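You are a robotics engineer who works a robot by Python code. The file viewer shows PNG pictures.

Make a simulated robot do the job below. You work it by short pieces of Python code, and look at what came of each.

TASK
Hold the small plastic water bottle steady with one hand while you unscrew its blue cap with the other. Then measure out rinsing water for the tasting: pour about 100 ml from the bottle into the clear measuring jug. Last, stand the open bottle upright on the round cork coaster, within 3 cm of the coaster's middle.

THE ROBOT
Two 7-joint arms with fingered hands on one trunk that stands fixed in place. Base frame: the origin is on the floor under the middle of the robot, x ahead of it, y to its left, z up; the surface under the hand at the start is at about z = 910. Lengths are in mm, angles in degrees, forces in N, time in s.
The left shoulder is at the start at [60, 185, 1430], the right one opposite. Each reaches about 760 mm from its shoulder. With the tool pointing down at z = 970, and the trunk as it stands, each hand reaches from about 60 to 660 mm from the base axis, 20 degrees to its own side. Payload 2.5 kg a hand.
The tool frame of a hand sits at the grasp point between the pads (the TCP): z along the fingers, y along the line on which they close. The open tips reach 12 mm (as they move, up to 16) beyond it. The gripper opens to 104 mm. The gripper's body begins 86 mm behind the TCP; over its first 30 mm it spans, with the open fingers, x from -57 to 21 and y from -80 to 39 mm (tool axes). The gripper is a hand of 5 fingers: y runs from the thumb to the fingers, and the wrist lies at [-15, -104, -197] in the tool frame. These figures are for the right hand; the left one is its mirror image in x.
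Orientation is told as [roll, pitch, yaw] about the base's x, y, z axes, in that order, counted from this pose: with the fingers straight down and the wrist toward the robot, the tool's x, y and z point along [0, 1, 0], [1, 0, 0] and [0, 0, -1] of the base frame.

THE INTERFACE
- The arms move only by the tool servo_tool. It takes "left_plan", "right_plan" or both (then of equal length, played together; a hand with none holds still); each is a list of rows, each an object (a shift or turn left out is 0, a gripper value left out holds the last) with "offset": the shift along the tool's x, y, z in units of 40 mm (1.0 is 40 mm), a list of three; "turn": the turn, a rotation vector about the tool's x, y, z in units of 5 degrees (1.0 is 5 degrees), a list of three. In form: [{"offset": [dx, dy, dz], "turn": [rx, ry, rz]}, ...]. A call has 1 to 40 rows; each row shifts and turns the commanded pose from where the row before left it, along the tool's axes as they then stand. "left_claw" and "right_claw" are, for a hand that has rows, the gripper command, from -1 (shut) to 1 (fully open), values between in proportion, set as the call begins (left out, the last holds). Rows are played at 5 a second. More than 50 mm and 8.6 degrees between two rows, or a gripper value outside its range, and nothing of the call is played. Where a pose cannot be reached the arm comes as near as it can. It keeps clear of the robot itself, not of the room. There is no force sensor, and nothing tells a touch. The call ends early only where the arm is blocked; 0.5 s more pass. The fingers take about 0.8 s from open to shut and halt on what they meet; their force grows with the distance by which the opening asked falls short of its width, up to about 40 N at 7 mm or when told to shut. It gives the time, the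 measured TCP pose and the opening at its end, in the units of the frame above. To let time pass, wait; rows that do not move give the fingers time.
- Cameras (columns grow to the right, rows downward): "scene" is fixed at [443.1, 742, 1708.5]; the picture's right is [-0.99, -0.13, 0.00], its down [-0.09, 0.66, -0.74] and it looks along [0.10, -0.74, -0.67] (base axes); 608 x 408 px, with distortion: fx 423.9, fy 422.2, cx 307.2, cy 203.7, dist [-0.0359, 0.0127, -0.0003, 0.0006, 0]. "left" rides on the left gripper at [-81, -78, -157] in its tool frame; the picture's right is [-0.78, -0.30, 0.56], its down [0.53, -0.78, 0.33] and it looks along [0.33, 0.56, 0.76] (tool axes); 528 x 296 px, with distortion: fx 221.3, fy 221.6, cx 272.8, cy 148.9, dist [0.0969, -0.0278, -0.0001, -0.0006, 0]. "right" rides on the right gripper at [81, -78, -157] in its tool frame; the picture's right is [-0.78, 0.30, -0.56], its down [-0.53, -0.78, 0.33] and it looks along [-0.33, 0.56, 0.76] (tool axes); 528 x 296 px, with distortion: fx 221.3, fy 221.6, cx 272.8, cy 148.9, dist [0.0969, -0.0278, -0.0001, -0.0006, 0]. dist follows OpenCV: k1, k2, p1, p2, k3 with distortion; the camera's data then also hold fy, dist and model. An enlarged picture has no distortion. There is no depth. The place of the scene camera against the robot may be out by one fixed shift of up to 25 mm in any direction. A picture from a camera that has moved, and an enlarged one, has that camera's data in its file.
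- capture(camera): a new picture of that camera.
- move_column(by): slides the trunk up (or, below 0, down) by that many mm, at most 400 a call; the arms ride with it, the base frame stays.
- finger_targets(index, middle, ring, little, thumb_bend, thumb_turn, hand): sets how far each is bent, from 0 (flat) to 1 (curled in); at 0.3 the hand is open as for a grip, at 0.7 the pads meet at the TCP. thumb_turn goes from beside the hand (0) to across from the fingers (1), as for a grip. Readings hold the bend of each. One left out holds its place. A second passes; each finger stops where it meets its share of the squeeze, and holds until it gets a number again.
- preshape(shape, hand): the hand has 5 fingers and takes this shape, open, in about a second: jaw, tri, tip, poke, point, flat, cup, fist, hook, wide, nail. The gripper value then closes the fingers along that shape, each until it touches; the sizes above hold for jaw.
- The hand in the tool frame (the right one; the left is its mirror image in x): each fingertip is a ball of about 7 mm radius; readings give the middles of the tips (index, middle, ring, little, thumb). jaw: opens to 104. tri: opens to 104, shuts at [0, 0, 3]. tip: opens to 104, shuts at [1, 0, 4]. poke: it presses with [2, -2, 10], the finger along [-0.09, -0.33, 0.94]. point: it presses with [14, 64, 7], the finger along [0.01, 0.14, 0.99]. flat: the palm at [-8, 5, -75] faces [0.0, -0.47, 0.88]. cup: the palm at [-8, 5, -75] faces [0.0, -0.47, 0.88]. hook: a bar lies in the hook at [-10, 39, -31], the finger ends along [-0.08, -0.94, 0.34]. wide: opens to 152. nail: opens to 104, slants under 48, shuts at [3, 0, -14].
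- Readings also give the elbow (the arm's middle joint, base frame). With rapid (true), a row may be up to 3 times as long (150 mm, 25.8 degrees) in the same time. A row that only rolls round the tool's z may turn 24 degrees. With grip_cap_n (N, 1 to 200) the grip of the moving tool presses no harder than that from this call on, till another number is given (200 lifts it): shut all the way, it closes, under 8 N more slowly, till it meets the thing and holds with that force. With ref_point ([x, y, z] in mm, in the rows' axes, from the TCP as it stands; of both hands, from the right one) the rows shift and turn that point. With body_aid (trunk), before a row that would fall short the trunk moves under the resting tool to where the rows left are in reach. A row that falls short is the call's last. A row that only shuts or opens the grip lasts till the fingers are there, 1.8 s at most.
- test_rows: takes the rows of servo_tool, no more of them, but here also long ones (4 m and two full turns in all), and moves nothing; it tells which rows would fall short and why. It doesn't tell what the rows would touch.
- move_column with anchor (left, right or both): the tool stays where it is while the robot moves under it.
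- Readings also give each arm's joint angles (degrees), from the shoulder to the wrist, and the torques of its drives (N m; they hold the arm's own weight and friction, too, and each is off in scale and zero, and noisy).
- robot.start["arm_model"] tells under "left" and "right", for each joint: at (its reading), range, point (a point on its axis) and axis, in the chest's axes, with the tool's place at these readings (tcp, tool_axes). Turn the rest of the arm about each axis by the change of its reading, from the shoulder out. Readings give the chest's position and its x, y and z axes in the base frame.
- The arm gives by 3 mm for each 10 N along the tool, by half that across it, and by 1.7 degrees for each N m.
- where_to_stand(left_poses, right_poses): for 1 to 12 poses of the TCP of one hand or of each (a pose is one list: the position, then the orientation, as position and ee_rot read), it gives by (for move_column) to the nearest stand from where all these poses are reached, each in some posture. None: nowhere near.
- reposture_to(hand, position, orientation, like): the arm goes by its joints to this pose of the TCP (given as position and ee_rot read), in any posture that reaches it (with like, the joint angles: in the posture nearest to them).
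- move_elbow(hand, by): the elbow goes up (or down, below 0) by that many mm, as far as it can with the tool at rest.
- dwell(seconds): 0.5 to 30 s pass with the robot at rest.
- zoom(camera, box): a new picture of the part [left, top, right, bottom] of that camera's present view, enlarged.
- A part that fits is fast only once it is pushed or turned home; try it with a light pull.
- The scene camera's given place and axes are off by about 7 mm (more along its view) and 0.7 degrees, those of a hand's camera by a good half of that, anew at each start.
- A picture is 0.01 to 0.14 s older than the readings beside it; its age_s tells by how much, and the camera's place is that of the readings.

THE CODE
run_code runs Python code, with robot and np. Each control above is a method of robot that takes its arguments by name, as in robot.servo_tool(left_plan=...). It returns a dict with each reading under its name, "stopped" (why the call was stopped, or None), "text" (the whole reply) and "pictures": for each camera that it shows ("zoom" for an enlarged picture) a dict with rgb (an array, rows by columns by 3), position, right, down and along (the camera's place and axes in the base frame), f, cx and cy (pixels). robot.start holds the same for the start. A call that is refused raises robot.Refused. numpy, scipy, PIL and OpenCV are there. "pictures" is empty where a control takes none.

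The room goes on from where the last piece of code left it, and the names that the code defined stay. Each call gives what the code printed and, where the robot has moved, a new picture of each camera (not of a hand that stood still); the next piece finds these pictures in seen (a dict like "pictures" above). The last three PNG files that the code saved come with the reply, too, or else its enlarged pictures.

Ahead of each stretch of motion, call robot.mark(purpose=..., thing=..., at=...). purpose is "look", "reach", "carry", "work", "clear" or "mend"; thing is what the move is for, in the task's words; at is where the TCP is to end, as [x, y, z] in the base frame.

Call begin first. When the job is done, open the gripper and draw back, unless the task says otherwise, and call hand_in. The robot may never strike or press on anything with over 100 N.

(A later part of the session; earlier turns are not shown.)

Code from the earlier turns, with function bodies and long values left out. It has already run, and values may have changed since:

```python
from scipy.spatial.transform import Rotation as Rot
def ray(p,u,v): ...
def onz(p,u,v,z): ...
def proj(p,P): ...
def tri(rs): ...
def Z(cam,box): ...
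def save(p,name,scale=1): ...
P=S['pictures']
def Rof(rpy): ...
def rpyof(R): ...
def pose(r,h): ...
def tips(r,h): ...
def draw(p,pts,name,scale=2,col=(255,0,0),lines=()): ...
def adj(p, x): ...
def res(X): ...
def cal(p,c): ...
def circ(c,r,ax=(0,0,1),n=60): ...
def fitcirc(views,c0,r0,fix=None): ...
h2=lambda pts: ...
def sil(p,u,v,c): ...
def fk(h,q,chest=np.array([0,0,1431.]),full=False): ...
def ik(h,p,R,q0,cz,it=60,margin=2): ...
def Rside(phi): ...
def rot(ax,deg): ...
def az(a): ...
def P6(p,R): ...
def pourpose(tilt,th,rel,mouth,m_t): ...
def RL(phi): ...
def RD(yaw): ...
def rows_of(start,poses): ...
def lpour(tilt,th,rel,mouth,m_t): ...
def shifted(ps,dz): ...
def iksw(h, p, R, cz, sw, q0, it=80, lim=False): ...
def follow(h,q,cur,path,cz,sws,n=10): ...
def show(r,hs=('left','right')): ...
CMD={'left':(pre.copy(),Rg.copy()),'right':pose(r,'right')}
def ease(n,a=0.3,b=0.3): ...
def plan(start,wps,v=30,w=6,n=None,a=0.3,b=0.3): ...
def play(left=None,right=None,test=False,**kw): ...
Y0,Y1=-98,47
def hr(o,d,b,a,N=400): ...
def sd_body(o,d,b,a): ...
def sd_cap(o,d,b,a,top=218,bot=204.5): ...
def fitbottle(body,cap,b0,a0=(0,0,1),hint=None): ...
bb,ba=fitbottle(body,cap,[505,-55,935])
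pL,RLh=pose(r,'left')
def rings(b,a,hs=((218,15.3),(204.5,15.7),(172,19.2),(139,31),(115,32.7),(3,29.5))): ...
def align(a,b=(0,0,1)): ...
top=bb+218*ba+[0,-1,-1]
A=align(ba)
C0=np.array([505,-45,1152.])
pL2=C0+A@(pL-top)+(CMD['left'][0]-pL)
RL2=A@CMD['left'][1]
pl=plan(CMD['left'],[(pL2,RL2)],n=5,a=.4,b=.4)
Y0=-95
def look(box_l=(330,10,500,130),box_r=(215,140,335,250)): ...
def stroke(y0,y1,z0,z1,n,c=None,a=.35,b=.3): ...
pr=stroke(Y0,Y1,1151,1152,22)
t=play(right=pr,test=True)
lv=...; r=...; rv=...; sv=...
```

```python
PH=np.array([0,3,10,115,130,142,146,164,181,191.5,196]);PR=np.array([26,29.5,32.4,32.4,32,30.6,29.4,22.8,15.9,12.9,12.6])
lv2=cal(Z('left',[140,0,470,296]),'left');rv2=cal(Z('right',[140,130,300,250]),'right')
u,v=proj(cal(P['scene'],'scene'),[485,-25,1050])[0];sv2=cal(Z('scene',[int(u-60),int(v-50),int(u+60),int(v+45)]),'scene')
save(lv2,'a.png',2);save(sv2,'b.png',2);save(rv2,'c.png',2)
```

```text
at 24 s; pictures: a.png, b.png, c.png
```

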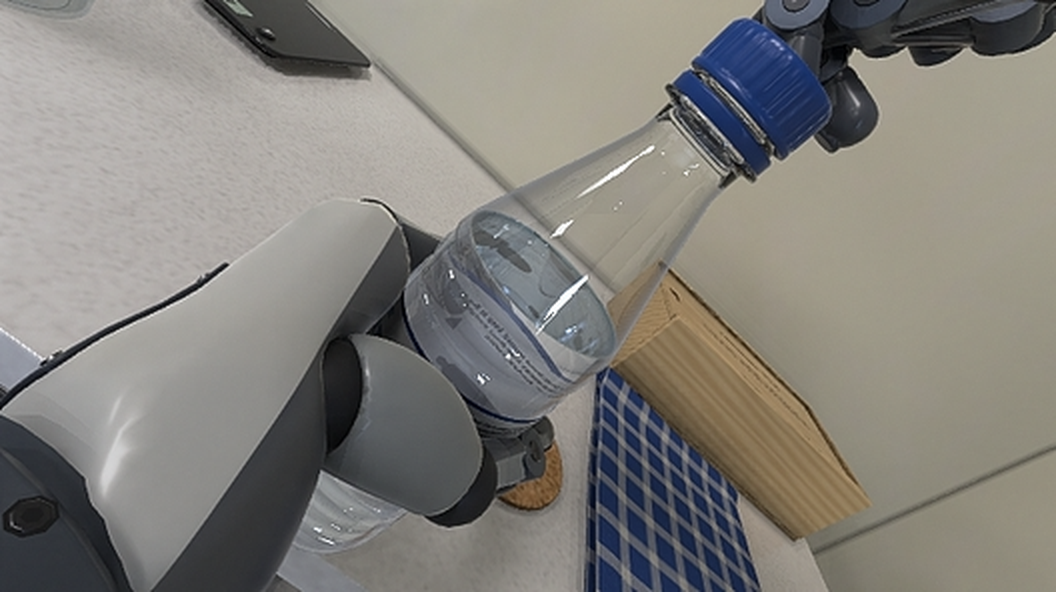

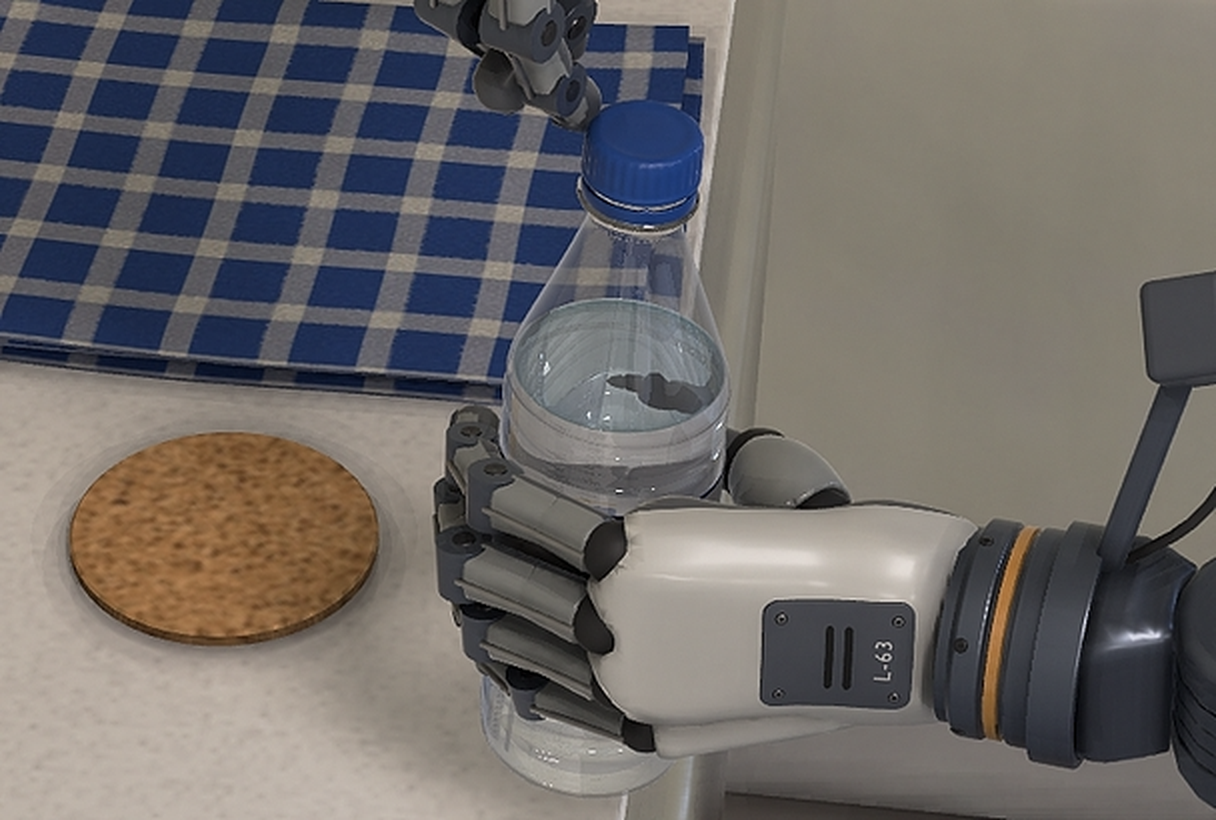

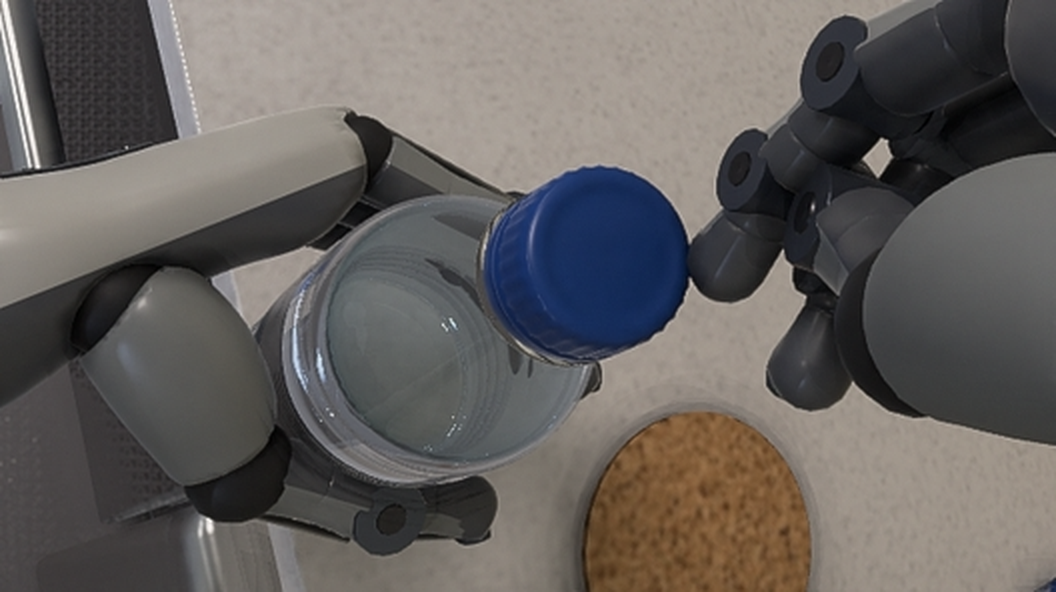

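```python
body=[(lv2,h2([(650,122),(580,162),(490,203),(425,262),(722,190),(670,270),(620,345),(570,395),(395,522),(330,552)])),
 (sv2,h2([(580,230),(545,290),(505,390),(500,440),(688,235),(712,310),(730,400),(725,470),(480,700),(585,795),(520,778),(640,785)])),
 (rv2,h2([(440,196),(370,217),(300,285),(520,455),(570,415),(440,482)]))]
cap=[(lv2,h2([(712,42),(755,20),(795,55),(830,105),(805,138)])),(sv2,h2([(645,100),(585,145),(704,145),(603,113),(688,113)])),(rv2,h2([(688,250),(600,167),(660,190),(660,325),(540,190)]))]
bb,ba=fitbottle(body,cap,[485,-25,930])
pL,RLh=pose(r,'left')
def rep(bb,ba,r):
    pL,RLh=pose(r,'left')
    print('base',bb.round(1),'axis',ba.round(3),'tilt',np.degrees(np.arccos(ba[2])).round(1),'top',(bb+218*ba).round(1))
    print('in tool: base',(RLh.T@(bb-pL)).round(1),'axis',(RLh.T@ba).round(3),'h88',(RLh.T@(bb+88*ba-pL)).round(1))
rep(bb,ba,r)
draw(sv2,[],'b.png',2,lines=rings(bb,ba));draw(rv2,[],'c.png',2,lines=rings(bb,ba))
lc=cal(Z('left',[335,0,445,100]),'left');save(lc,'a.png',2)
```

```text
res [ 0.7 -0.2  0.5  0.6 -1.9 -2.1 -3.4 -3.1 -3.8 -1.1 -0.9 -1.7 -1.8 -2.
 -0.2 -0.8 -0.5  0.1 -2.8 -0.6 -0.5  0.3 -4.  -2.9 -3.5  1.7  2.2  0.9
  0.8  1.   0.5  0.1 -1.7 -0.  -0.7 -0.4 -1.3  0.2  0.5 -3.3 -1.3  2.
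 -4.3]
base [492.3 -27.2 934. ] axis [-0.05  -0.002  0.999] tilt 2.8 top [ 481.5  -27.5 1151.7]
in tool: base [ 95.2  -0.6 -21.4] axis [-0.983  0.027 -0.18 ] h88 [  8.6   1.8 -37.2]
at 24 s; pictures: b.png, c.png, a.png
```

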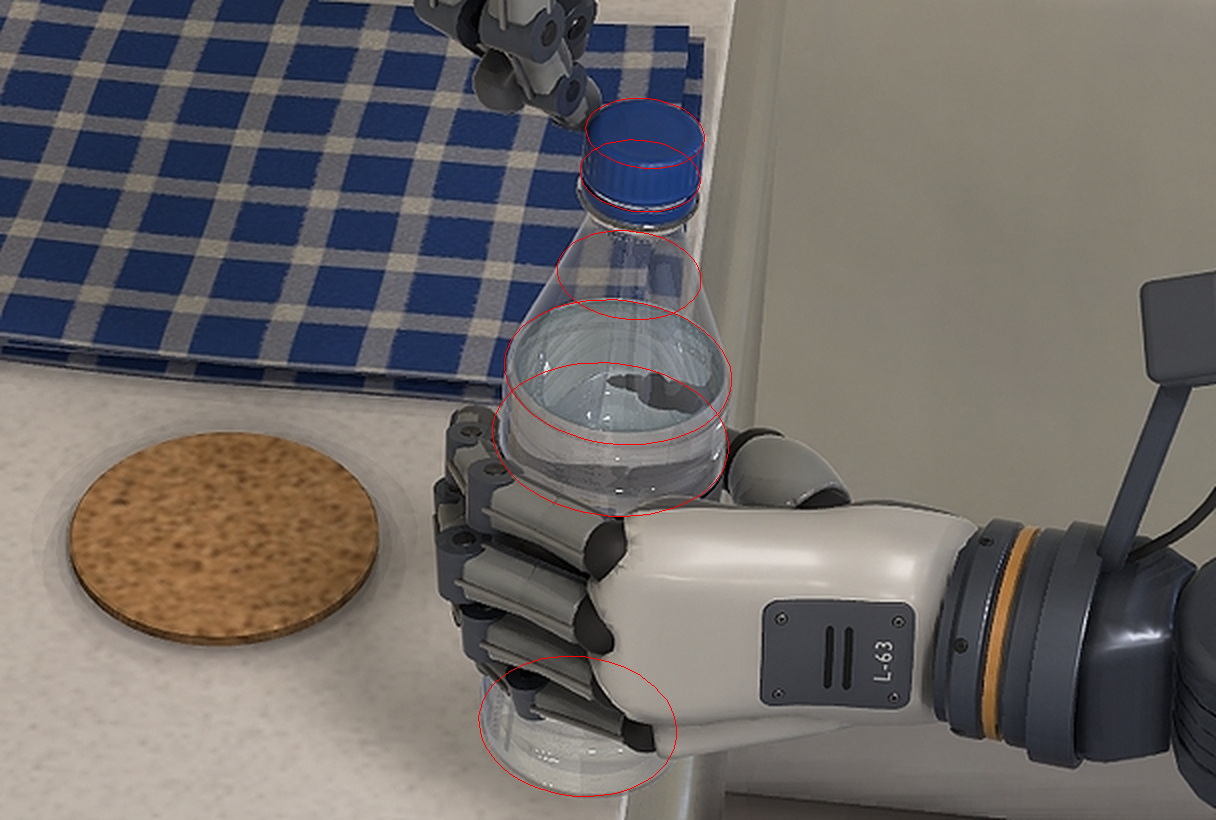

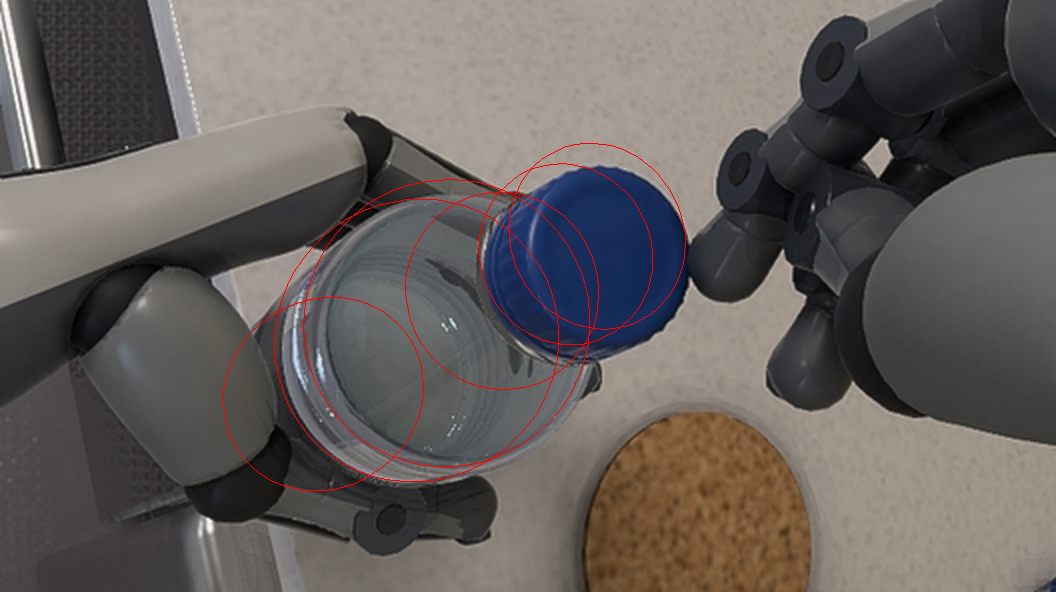

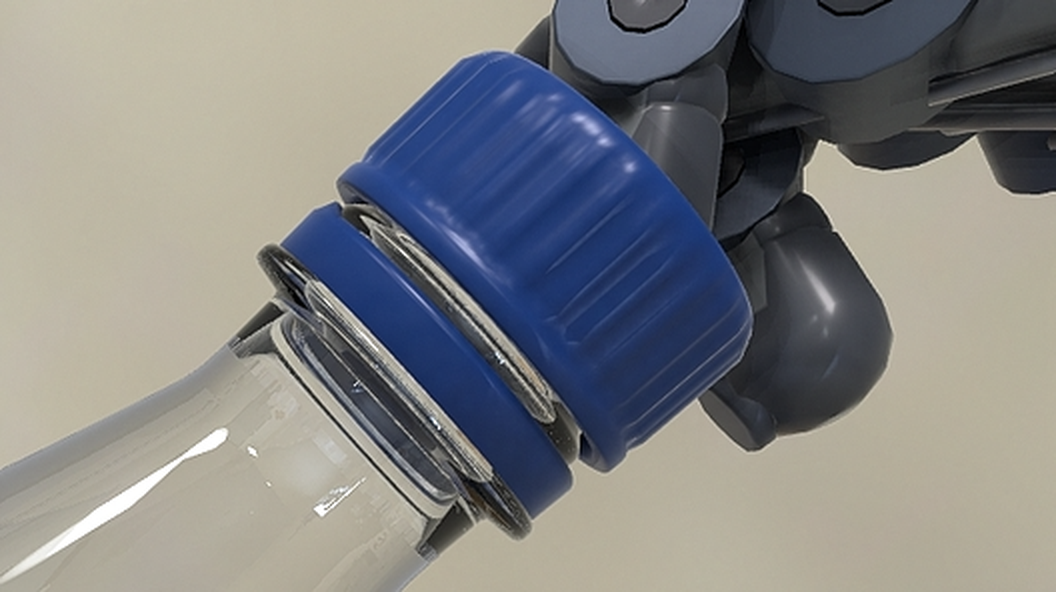

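```python
top=bb+218*ba+[0.5,-1,-0.5]
A=align(ba)
pL2=C0+A@(pL-top);RL2=A@RLh
pl=[CMD['left']]*3+plan(CMD['left'],[(pL2,RL2)],n=8,a=.4,b=.4)
n=14;s=ease(n,.3,.3);tt=(np.arange(n)+1)/n
zz=1152+20*np.clip(tt/0.22,0,1)-21*np.clip((tt-.72)/.28,0,1)
yy=Y1+(Y0-Y1)*np.interp(tt,[0,.07,.93,1],[0,0,1,1])
n=20;tt=(np.arange(n)+1)/n
ss=np.r_[0,ease(n-1,.12,.18)]
zz=1152+22*np.sin(np.clip(tt/0.2,0,1)*np.pi/2)-23*(1-np.cos(np.clip((tt-.7)/.3,0,1)*np.pi))/2
pr=[(np.r_[C0[:2],z],RD(Y1+(Y0-Y1)*k)) for z,k in zip(zz,ss)]
print(np.diff(ss).max()*142)
t=play(left=pl,right=pr,test=True)
```

```text
8.388096260281504
20 rows: every row is in reach
left fingertips at the last pose, as now bent (base frame): [[545.0, -64.0, 1031.0], [540.0, -63.0, 1014.0], [541.0, -58.0, 998.0], [539.0, -38.0, 986.0], [512.0, -87.0, 1022.0]]
right fingertips at the last pose, as now bent (base frame): [[513.0, -48.0, 1150.0], [495.0, -35.0, 1156.0], [480.0, -37.0, 1216.0], [468.0, -35.0, 1222.0], [504.0, -65.0, 1160.0]]
at 24 s; pictures: scene
```

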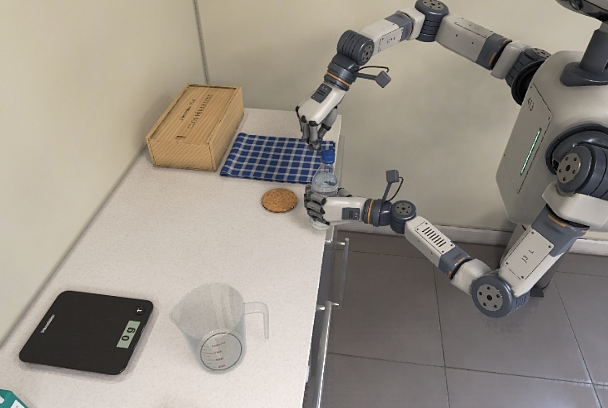

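```python
zz=1152+20*np.sin(np.clip(tt/0.2,0,1)*np.pi/2)
pr=[(np.r_[C0[:2],z],RD(Y1+(Y0-Y1)*k)) for z,k in zip(zz,ss)]
robot.mark(purpose='mend',thing='blue cap',at=[505,-45,1152])
r=play(left=pl,right=pr,right_claw=0.15,grip_cap_n=40)
print(r['right_fingertips'],r['left_fingertips'],r['left_width'])
lv=cal(Z('left',[140,0,470,296]),'left');rv=cal(Z('right',[160,130,320,250]),'right')
u,v=proj(cal(P['scene'],'scene'),[505,-45,1050])[0];sv=cal(Z('scene',[int(u-60),int(v-50),int(u+60),int(v+45)]),'scene')
for p,nm in((lv,'a.png'),(sv,'b.png'),(rv,'c.png')): draw(p,tips(r,'right')[[0,1,4]],nm,2,lines=rings(C0-[0,0,218],np.array([0,0,1.])))
```

```text
left err [-0.1 -0.9 -0.8] [0.1 0.1 0.1]
right err [-1.   1.1  0. ] [ 0.1 -0.  -0.2]
t 28.2 stopped None chest [0.7, 0.4, 1299.4]
left [527.4, -75.4, 1023.5] [-79.5, -1.6, 39.8] w 33.1 q [16.4, 7.5, -50.5, 88.9, 124.1, 38.7, -23.1] el [148.6, 204.9, 1041.4]
right [504.0, -43.9, 1172.0] [0.0, 0.1, -95.2] w 59.9 q [107.6, -9.7, -111.4, 42.6, -84.0, 116.3, -41.6] el [312.9, -122.0, 1371.6]
[[8.4, 36.7, 4.1], [-8.6, 36.6, 4.2], [-25.6, -6.5, -54.4], [-35.8, -7.7, -61.5], [-0.2, -38.2, 3.2]] [[-5.9, 21.6, 1.6], [9.8, 15.4, 0.3], [28.1, 19.2, -2.2], [43.2, 27.7, -11.9], [0.2, -18.5, 0.2]] 33.1
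at 28 s; pictures: scene, right, left, a.png, b.png, c.png
```

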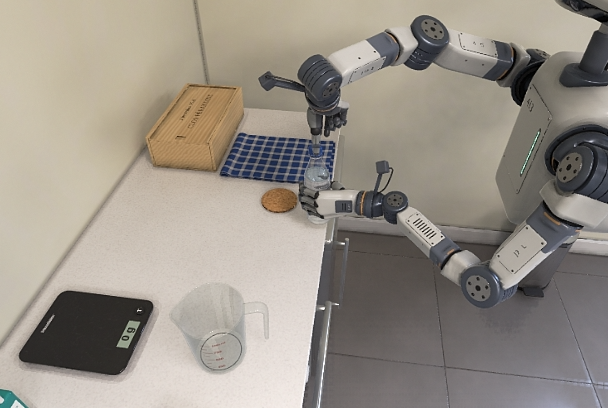

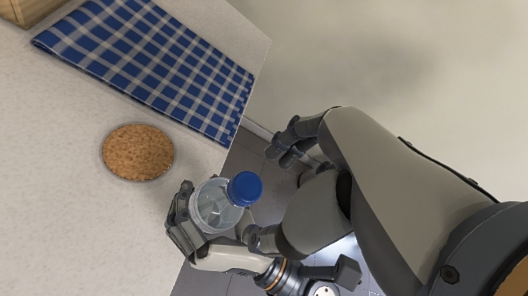

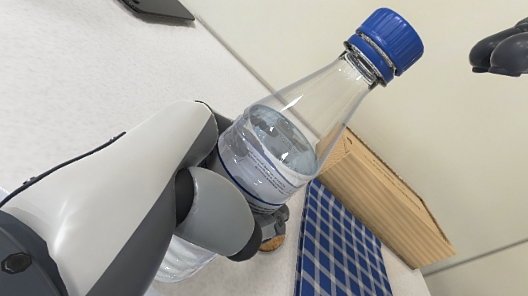

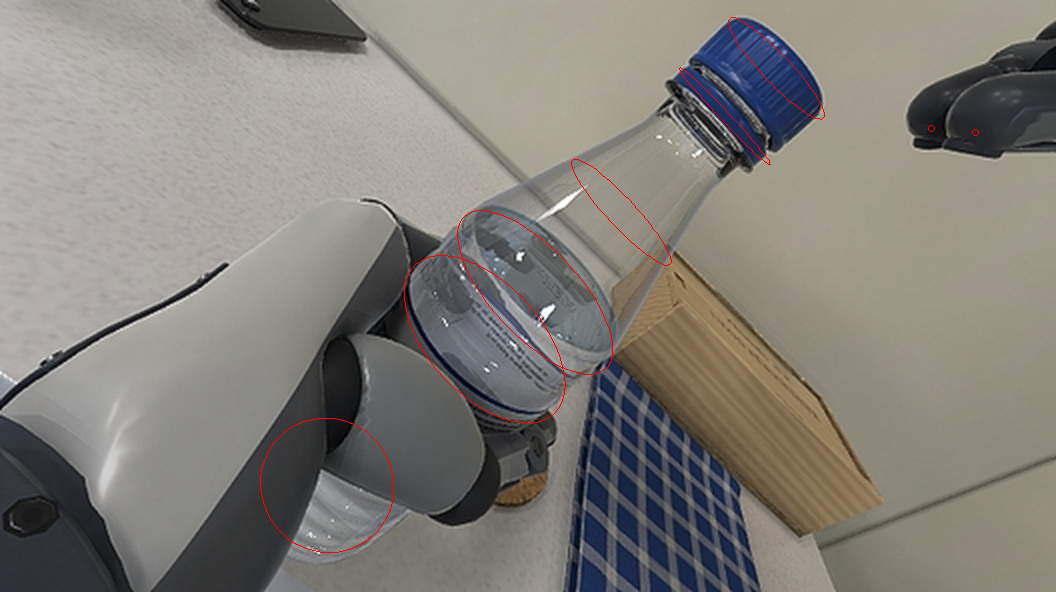

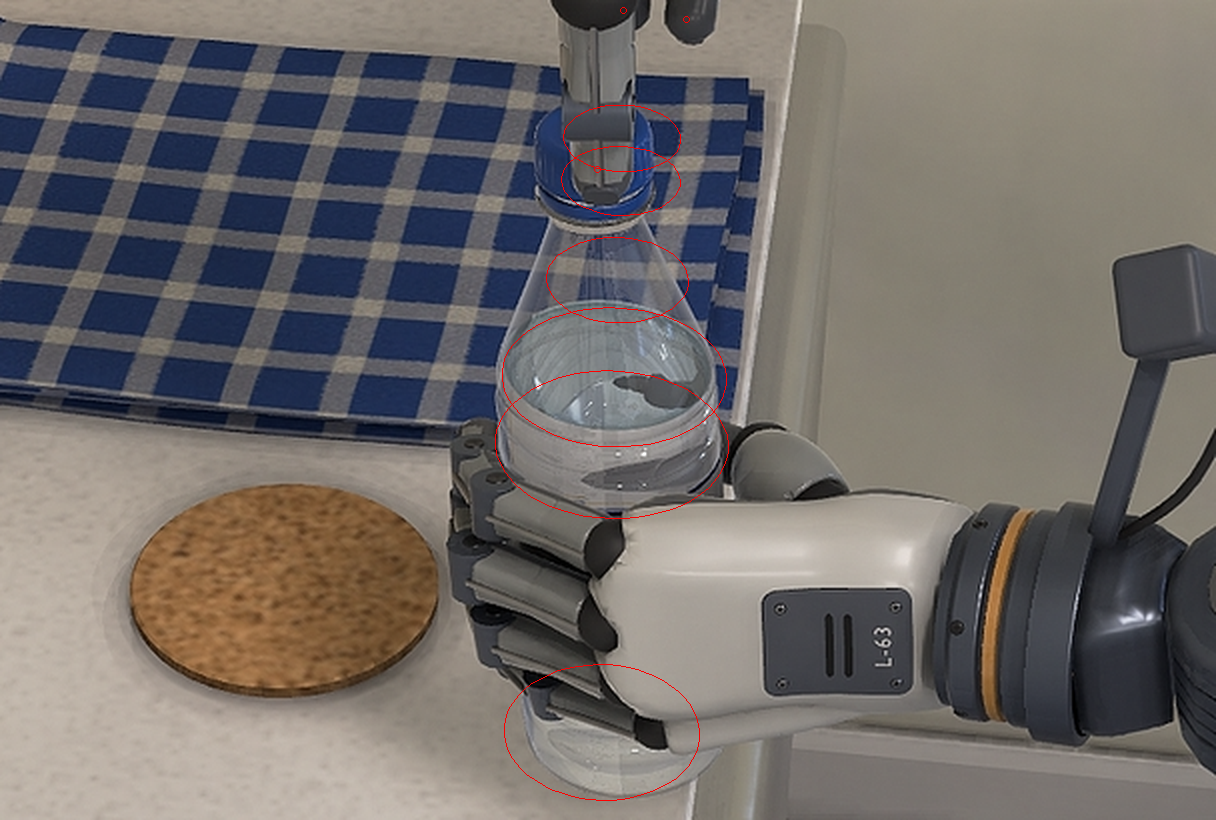

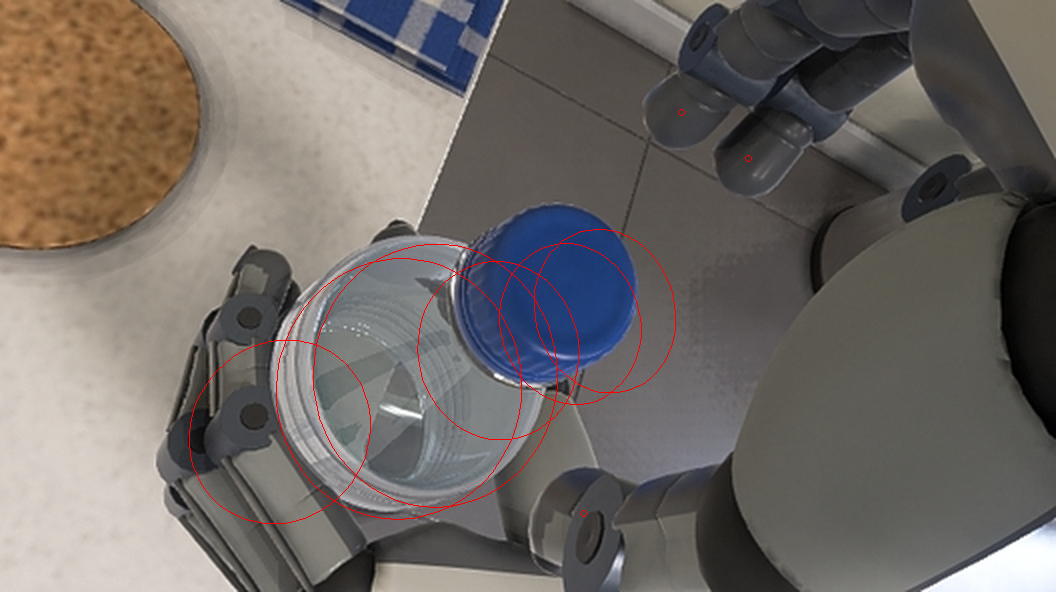

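```python
body=[(lv,h2([(650,118),(580,157),(490,200),(425,258),(718,183),(670,260),(615,347),(570,392),(400,525),(330,562)])),
 (sv,h2([(548,228),(520,295),(497,370),(497,430),(648,232),(683,295),(718,370),(723,440),(520,700),(620,797),(555,775),(690,777)])),
 (rv,h2([(415,236),(340,258),(285,320),(520,450),(540,405),(400,513)]))]
cap=[(lv,h2([(712,38),(750,17),(790,45),(824,98),(800,131)])),(sv,h2([(535,150),(654,150),(548,120)])),(rv,h2([(636,285),(570,204),(612,220),(615,345),(510,222)]))]
bb,ba=fitbottle(body,cap,[503,-45,932]);rep(bb,ba,r)
pR,RR=pose(r,'right')
q=onz(rv,*h2([(572,282)])[0],1151);print('cap by right cam',q.round(1),'rel TCP',(q-pR).round(1))
for p,nm in((lv,'a.png'),(sv,'b.png'),(rv,'c.png')): draw(p,[],nm,2,lines=rings(bb,ba))
```

```text
res [-0.5 -1.  -0.6 -0.1 -0.8 -1.1 -2.2 -1.6 -2.  -1.1 -1.6 -1.3 -1.4 -1.5
 -1.3 -1.3  0.2 -0.1 -1.9 -0.1 -1.4 -0.3  0.1  2.2 -0.2 -1.7 -3.2 -1.
 -0.3  1.1  1.3  1.1 -0.  -1.1  0.7 -2.  -1.8  0.   0.3 -2.   0.4]
base [498.1 -44.7 936. ] axis [ 0.071 -0.006  0.997] tilt 4.1 top [ 513.7  -46.  1153.4]
in tool: base [ 93.6  -5.3 -25.7] axis [-0.988  0.079 -0.132] h88 [  6.7   1.7 -37.3]
cap by right cam [ 513.2  -47.2 1151. ] rel TCP [  9.2  -3.3 -21. ]
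at 28 s; pictures: a.png, b.png, c.png
```

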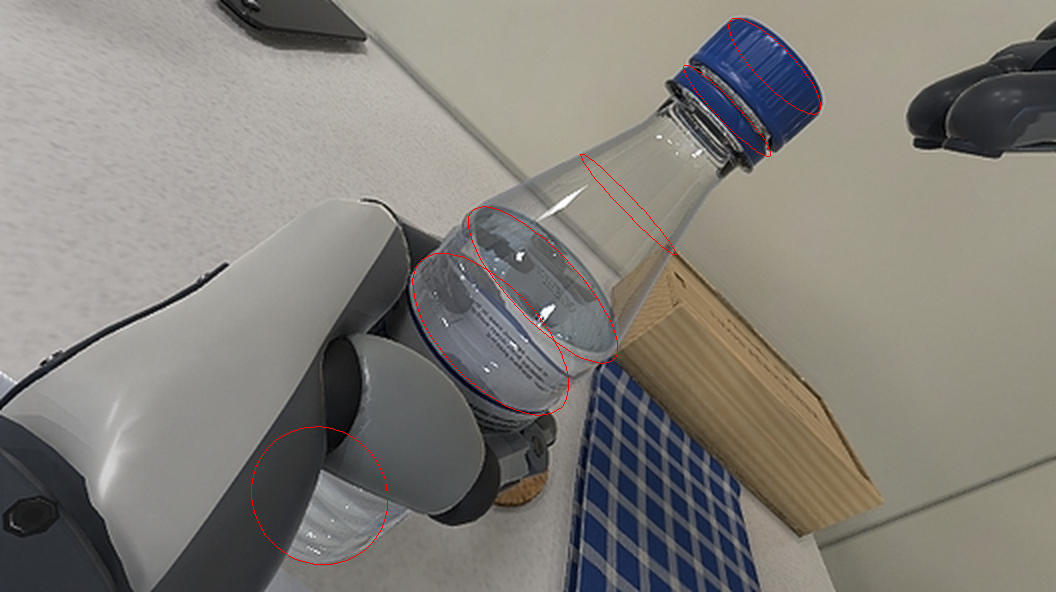

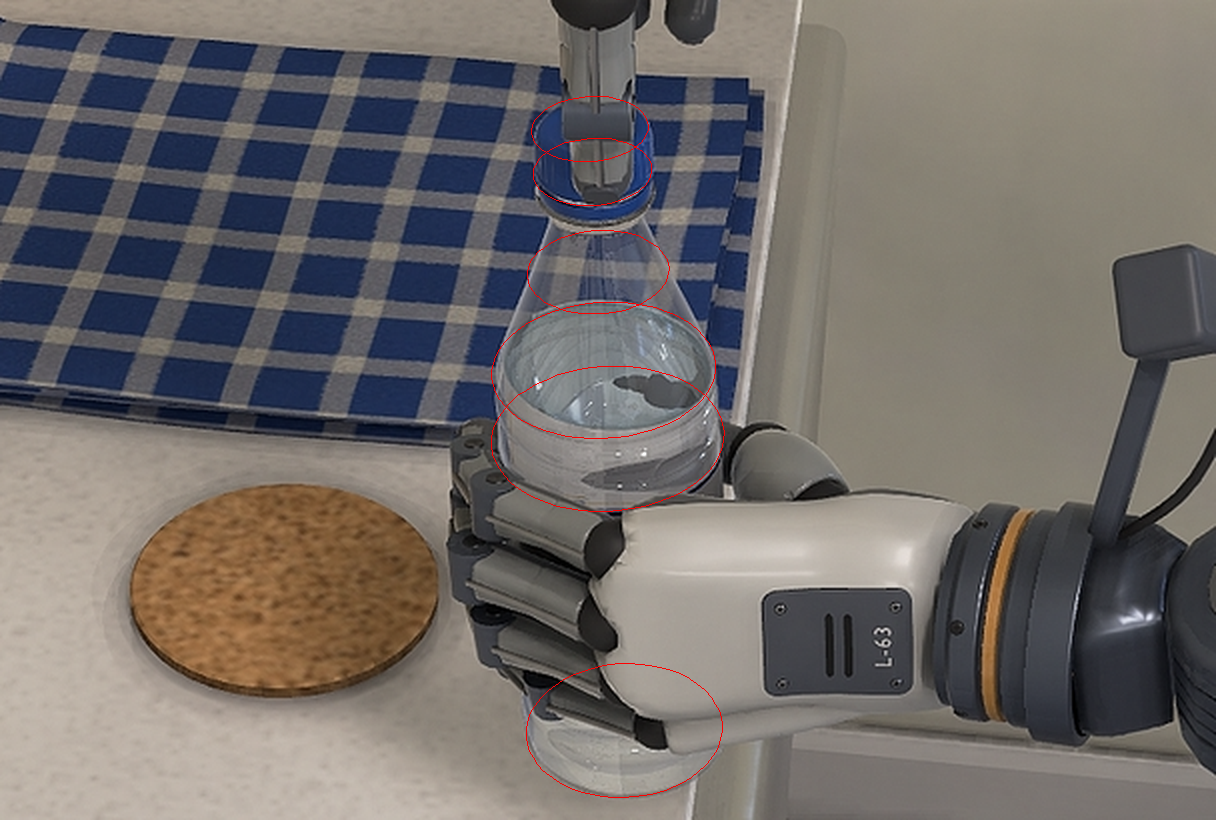

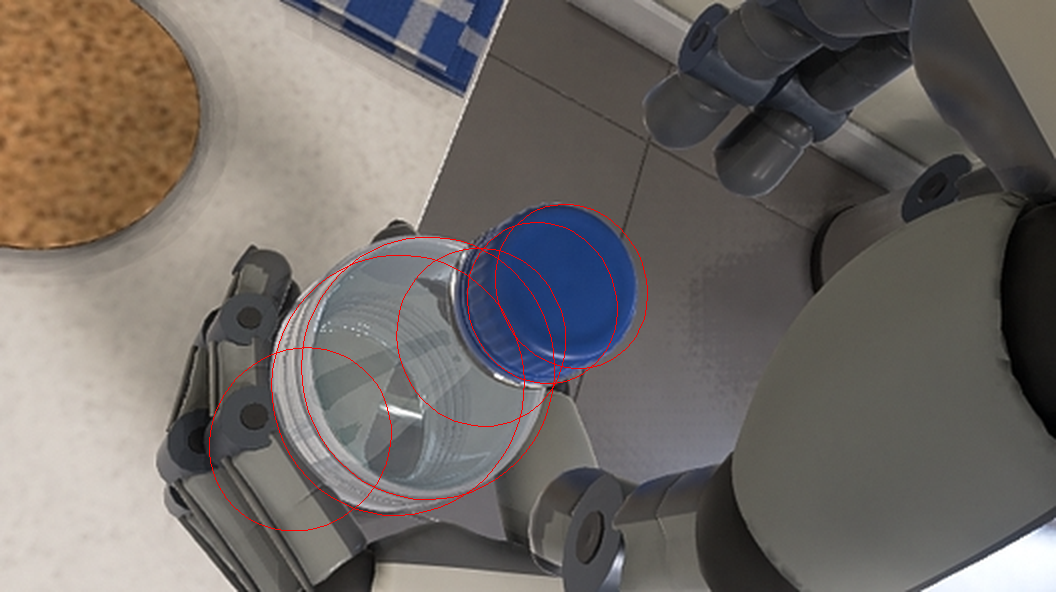

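```python
top=np.array([513.8,-47,1152.])
A=align(ba)
pL2=C0+A@(CMD['left'][0]-top);RL2=A@CMD['left'][1]
pl=plan(CMD['left'],[(pL2,RL2)],n=4,a=.4,b=.4)
pr=plan(CMD['right'],[(C0+[0,0,-1.5],RD(Y0))],n=5,a=.5,b=.4)
r=play(left=pl,right=pr)
print(r['right_fingertips'],r['left_fingertips'],r['left_width'])
def look2(r,box_l=(300,0,480,150)):
    lv,sv,rv=look(box_l)
    for p,nm in((lv,'a.png'),(sv,'b.png'),(rv,'c.png')): draw(p,tips(r,'right')[[0,1,4]],nm,2,lines=rings(C0-[0,0,218],np.array([0,0,1.]))[:1])
    return lv,sv,rv
lv,sv,rv=look2(r)
```

```text
left err [ 2.3  0.3 -1.5] [-0.1  0.4 -0.1]
right err [-0.5  0.7 -0.8] [-0.  -0.1 -0.2]
t 29.4 stopped None chest [0.7, 0.4, 1299.4]
left [530.0, -73.0, 1024.2] [-82.3, -4.1, 39.8] w 33.1 q [15.7, 7.1, -50.1, 86.3, 114.1, 36.3, -14.8] el [144.8, 205.0, 1041.6]
right [504.5, -44.3, 1149.7] [0.1, 0.0, -95.2] w 59.9 q [105.5, -8.9, -112.0, 44.9, -84.5, 114.4, -39.3] el [315.3, -126.3, 1362.4]
[[8.4, 36.7, 4.1], [-8.6, 36.6, 4.2], [-25.6, -6.5, -54.4], [-35.8, -7.7, -61.5], [-0.2, -38.2, 3.2]] [[-5.9, 21.6, 1.6], [9.8, 15.4, 0.3], [28.1, 19.2, -2.2], [43.2, 27.7, -11.9], [0.2, -18.5, 0.2]] 33.1
at 29 s; pictures: scene, right, a.png, b.png, c.png
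```

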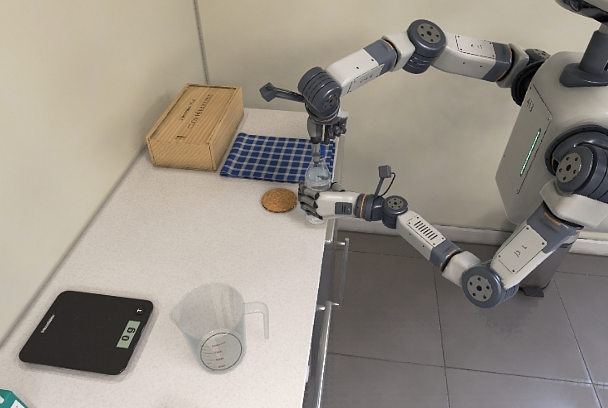

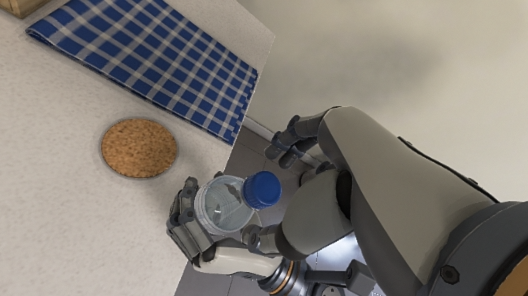

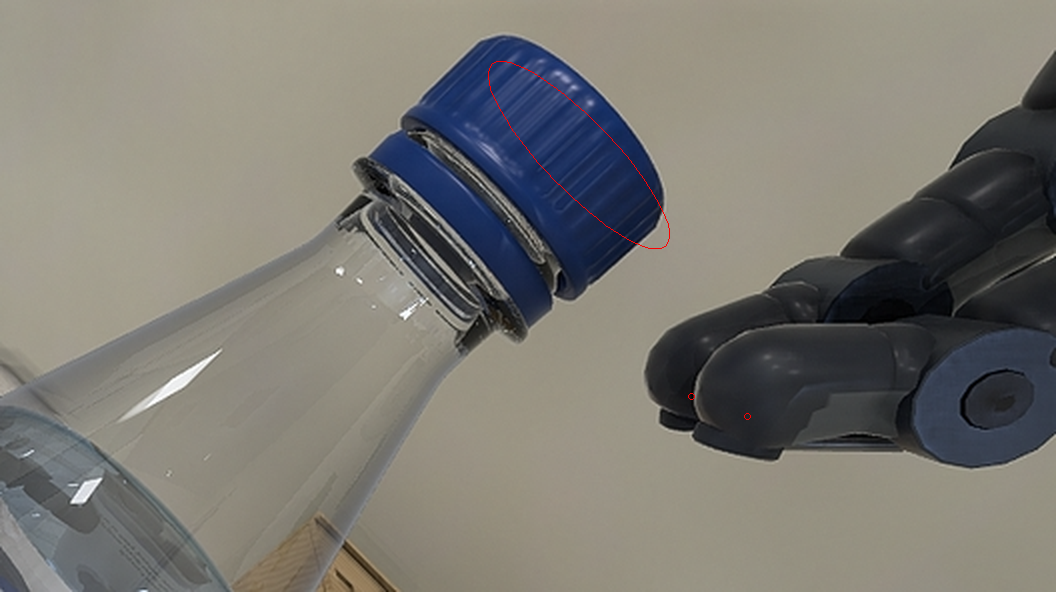

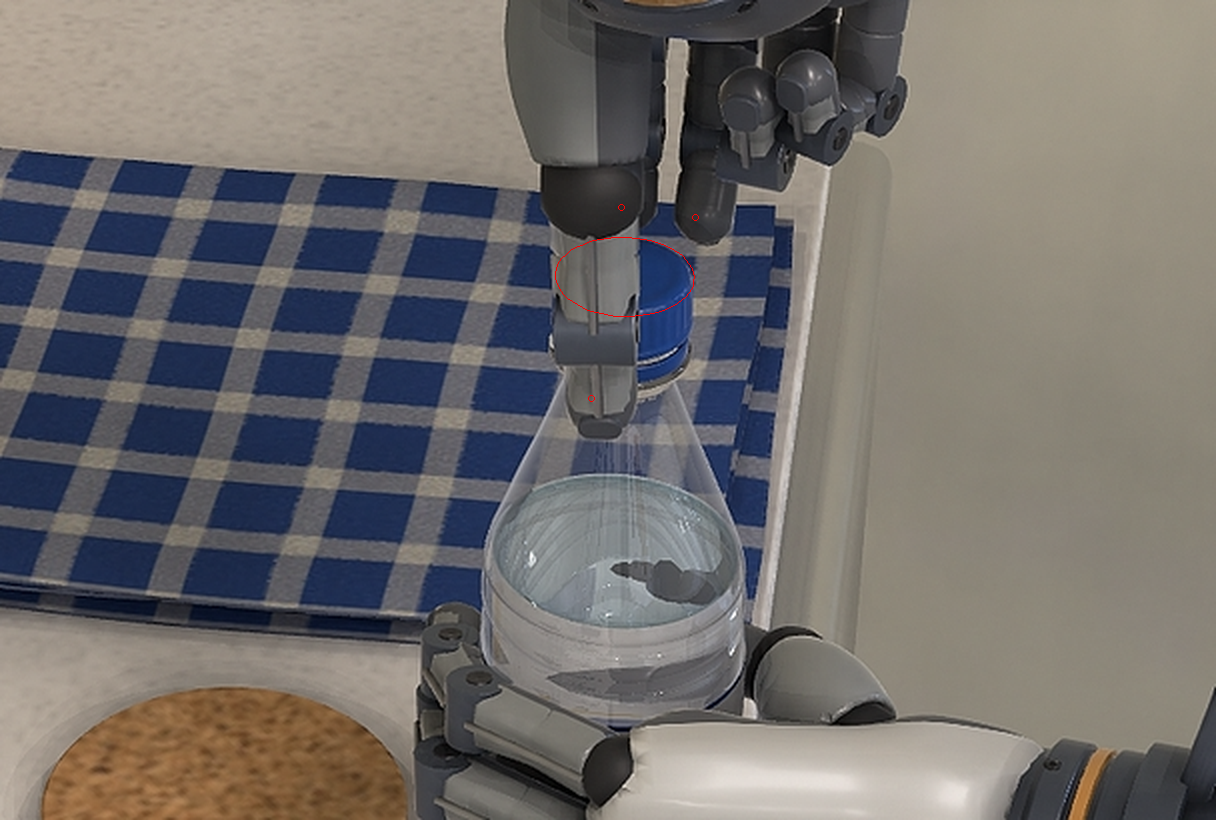

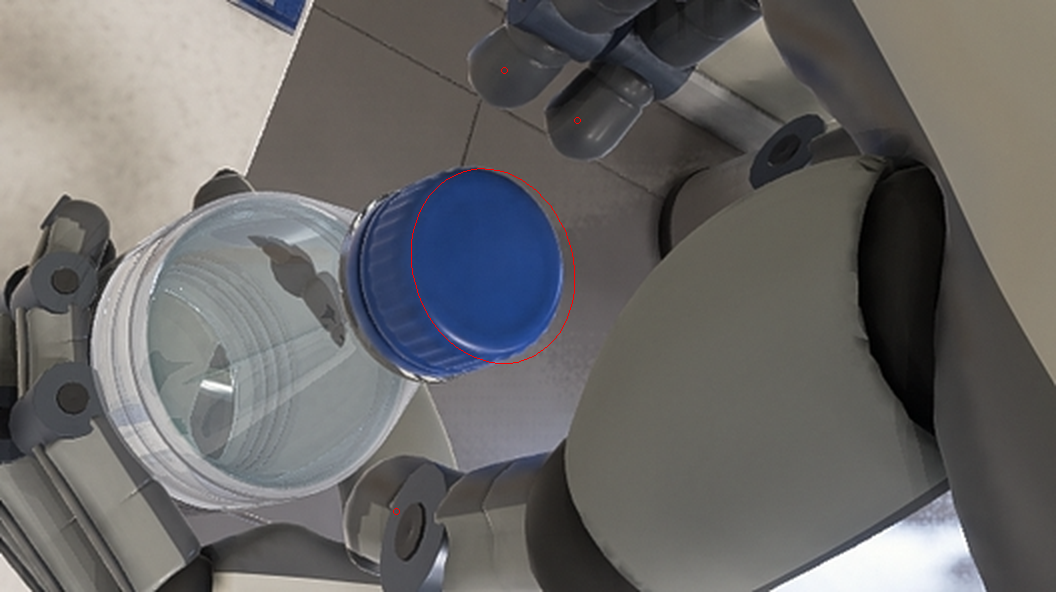

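```python
CC=C0[:2]+[0,-1.2]
robot.mark(purpose='work',thing='blue cap',at=[505,-46,1151])
r=play(right=[(np.r_[CC,1150.5],RD(Y0))]*2+[(np.r_[CC,1150.5],RD(Y0))]*4,right_claw=-1,grip_cap_n=40)
def st(r): print(' Rtips',[r['right_fingertips'][i] for i in (0,1,4)],'\n Ltips',r['left_fingertips'],r['left_width'],r['left_position'],r['left_ee_rot'],'\n tq',r['right_joint torques'],r['left_joint torques'])
st(r)
lvA=Z('left',[300,0,480,150]);lvA2=Z('left',[200,80,340,230])
r=play(right=stroke(Y0,Y0+20,1150.5,1150.5,6,CC));st(r)
lv,sv,rv=look2(r);lvB2=Z('left',[200,80,340,230])
save(np.vstack([np.hstack([lvA['rgb'],lv['rgb']]),np.hstack([lvA2['rgb'],lvB2['rgb']])]),'a.png',1.3)
```

```text
right err [-0.5 -0.1 -0.4] [ 0.   0.  -0.2]
t 31.1 stopped None chest [0.8, 0.5, 1299.4]
right [504.5, -46.3, 1150.1] [0.0, 0.0, -95.2] w 22.9 q [105.5, -8.7, -112.0, 45.0, -84.5, 114.3, -39.4] el [319.8, -125.9, 1361.3]
 Rtips [[8.5, 18.1, 5.2], [-9.5, 17.3, 3.2], [-0.5, -23.0, 2.8]] 
 Ltips [[-5.9, 21.6, 1.6], [9.8, 15.4, 0.3], [28.1, 19.2, -2.2], [43.2, 27.7, -11.9], [0.2, -18.5, 0.2]] 33.1 [530.1, -72.7, 1024.4] [-82.4, -4.1, 39.8] 
 tq [9.65, 0.93, 1.67, -2.48, -0.25, 0.69, 0.07] [8.6, -3.25, 1.36, 6.82, -1.08, -0.41, -0.16]
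right err [-0.9 -0.2 -1.1] [-0.1  0.2 -0.6]
t 32.9 stopped None chest [0.8, -0.0, 1302.1]
right [504.1, -46.4, 1149.4] [-0.2, 0.0, -75.6] w 15.5 q [107.4, -0.4, -108.3, 64.3, -92.4, 108.2, -46.8] el [317.7, -163.2, 1376.1]
 Rtips [[8.5, 19.8, 4.8], [-9.1, 12.4, 3.1], [6.4, -18.7, 2.7]] 
 Ltips [[-5.9, 21.6, 1.6], [9.7, 13.8, 0.0], [26.8, 18.0, -2.1], [42.0, 26.3, -11.7], [-1.7, -17.7, 0.5]] 32.8 [529.8, -72.0, 1025.6] [-82.3, -4.3, 40.2] 
 tq [11.43, 0.69, 3.34, -2.26, -0.79, 0.21, -0.06] [6.82, -3.53, -0.11, 5.94, -0.93, -0.76, -0.35]
at 33 s; pictures: scene, right, b.png, c.png, a.png
```

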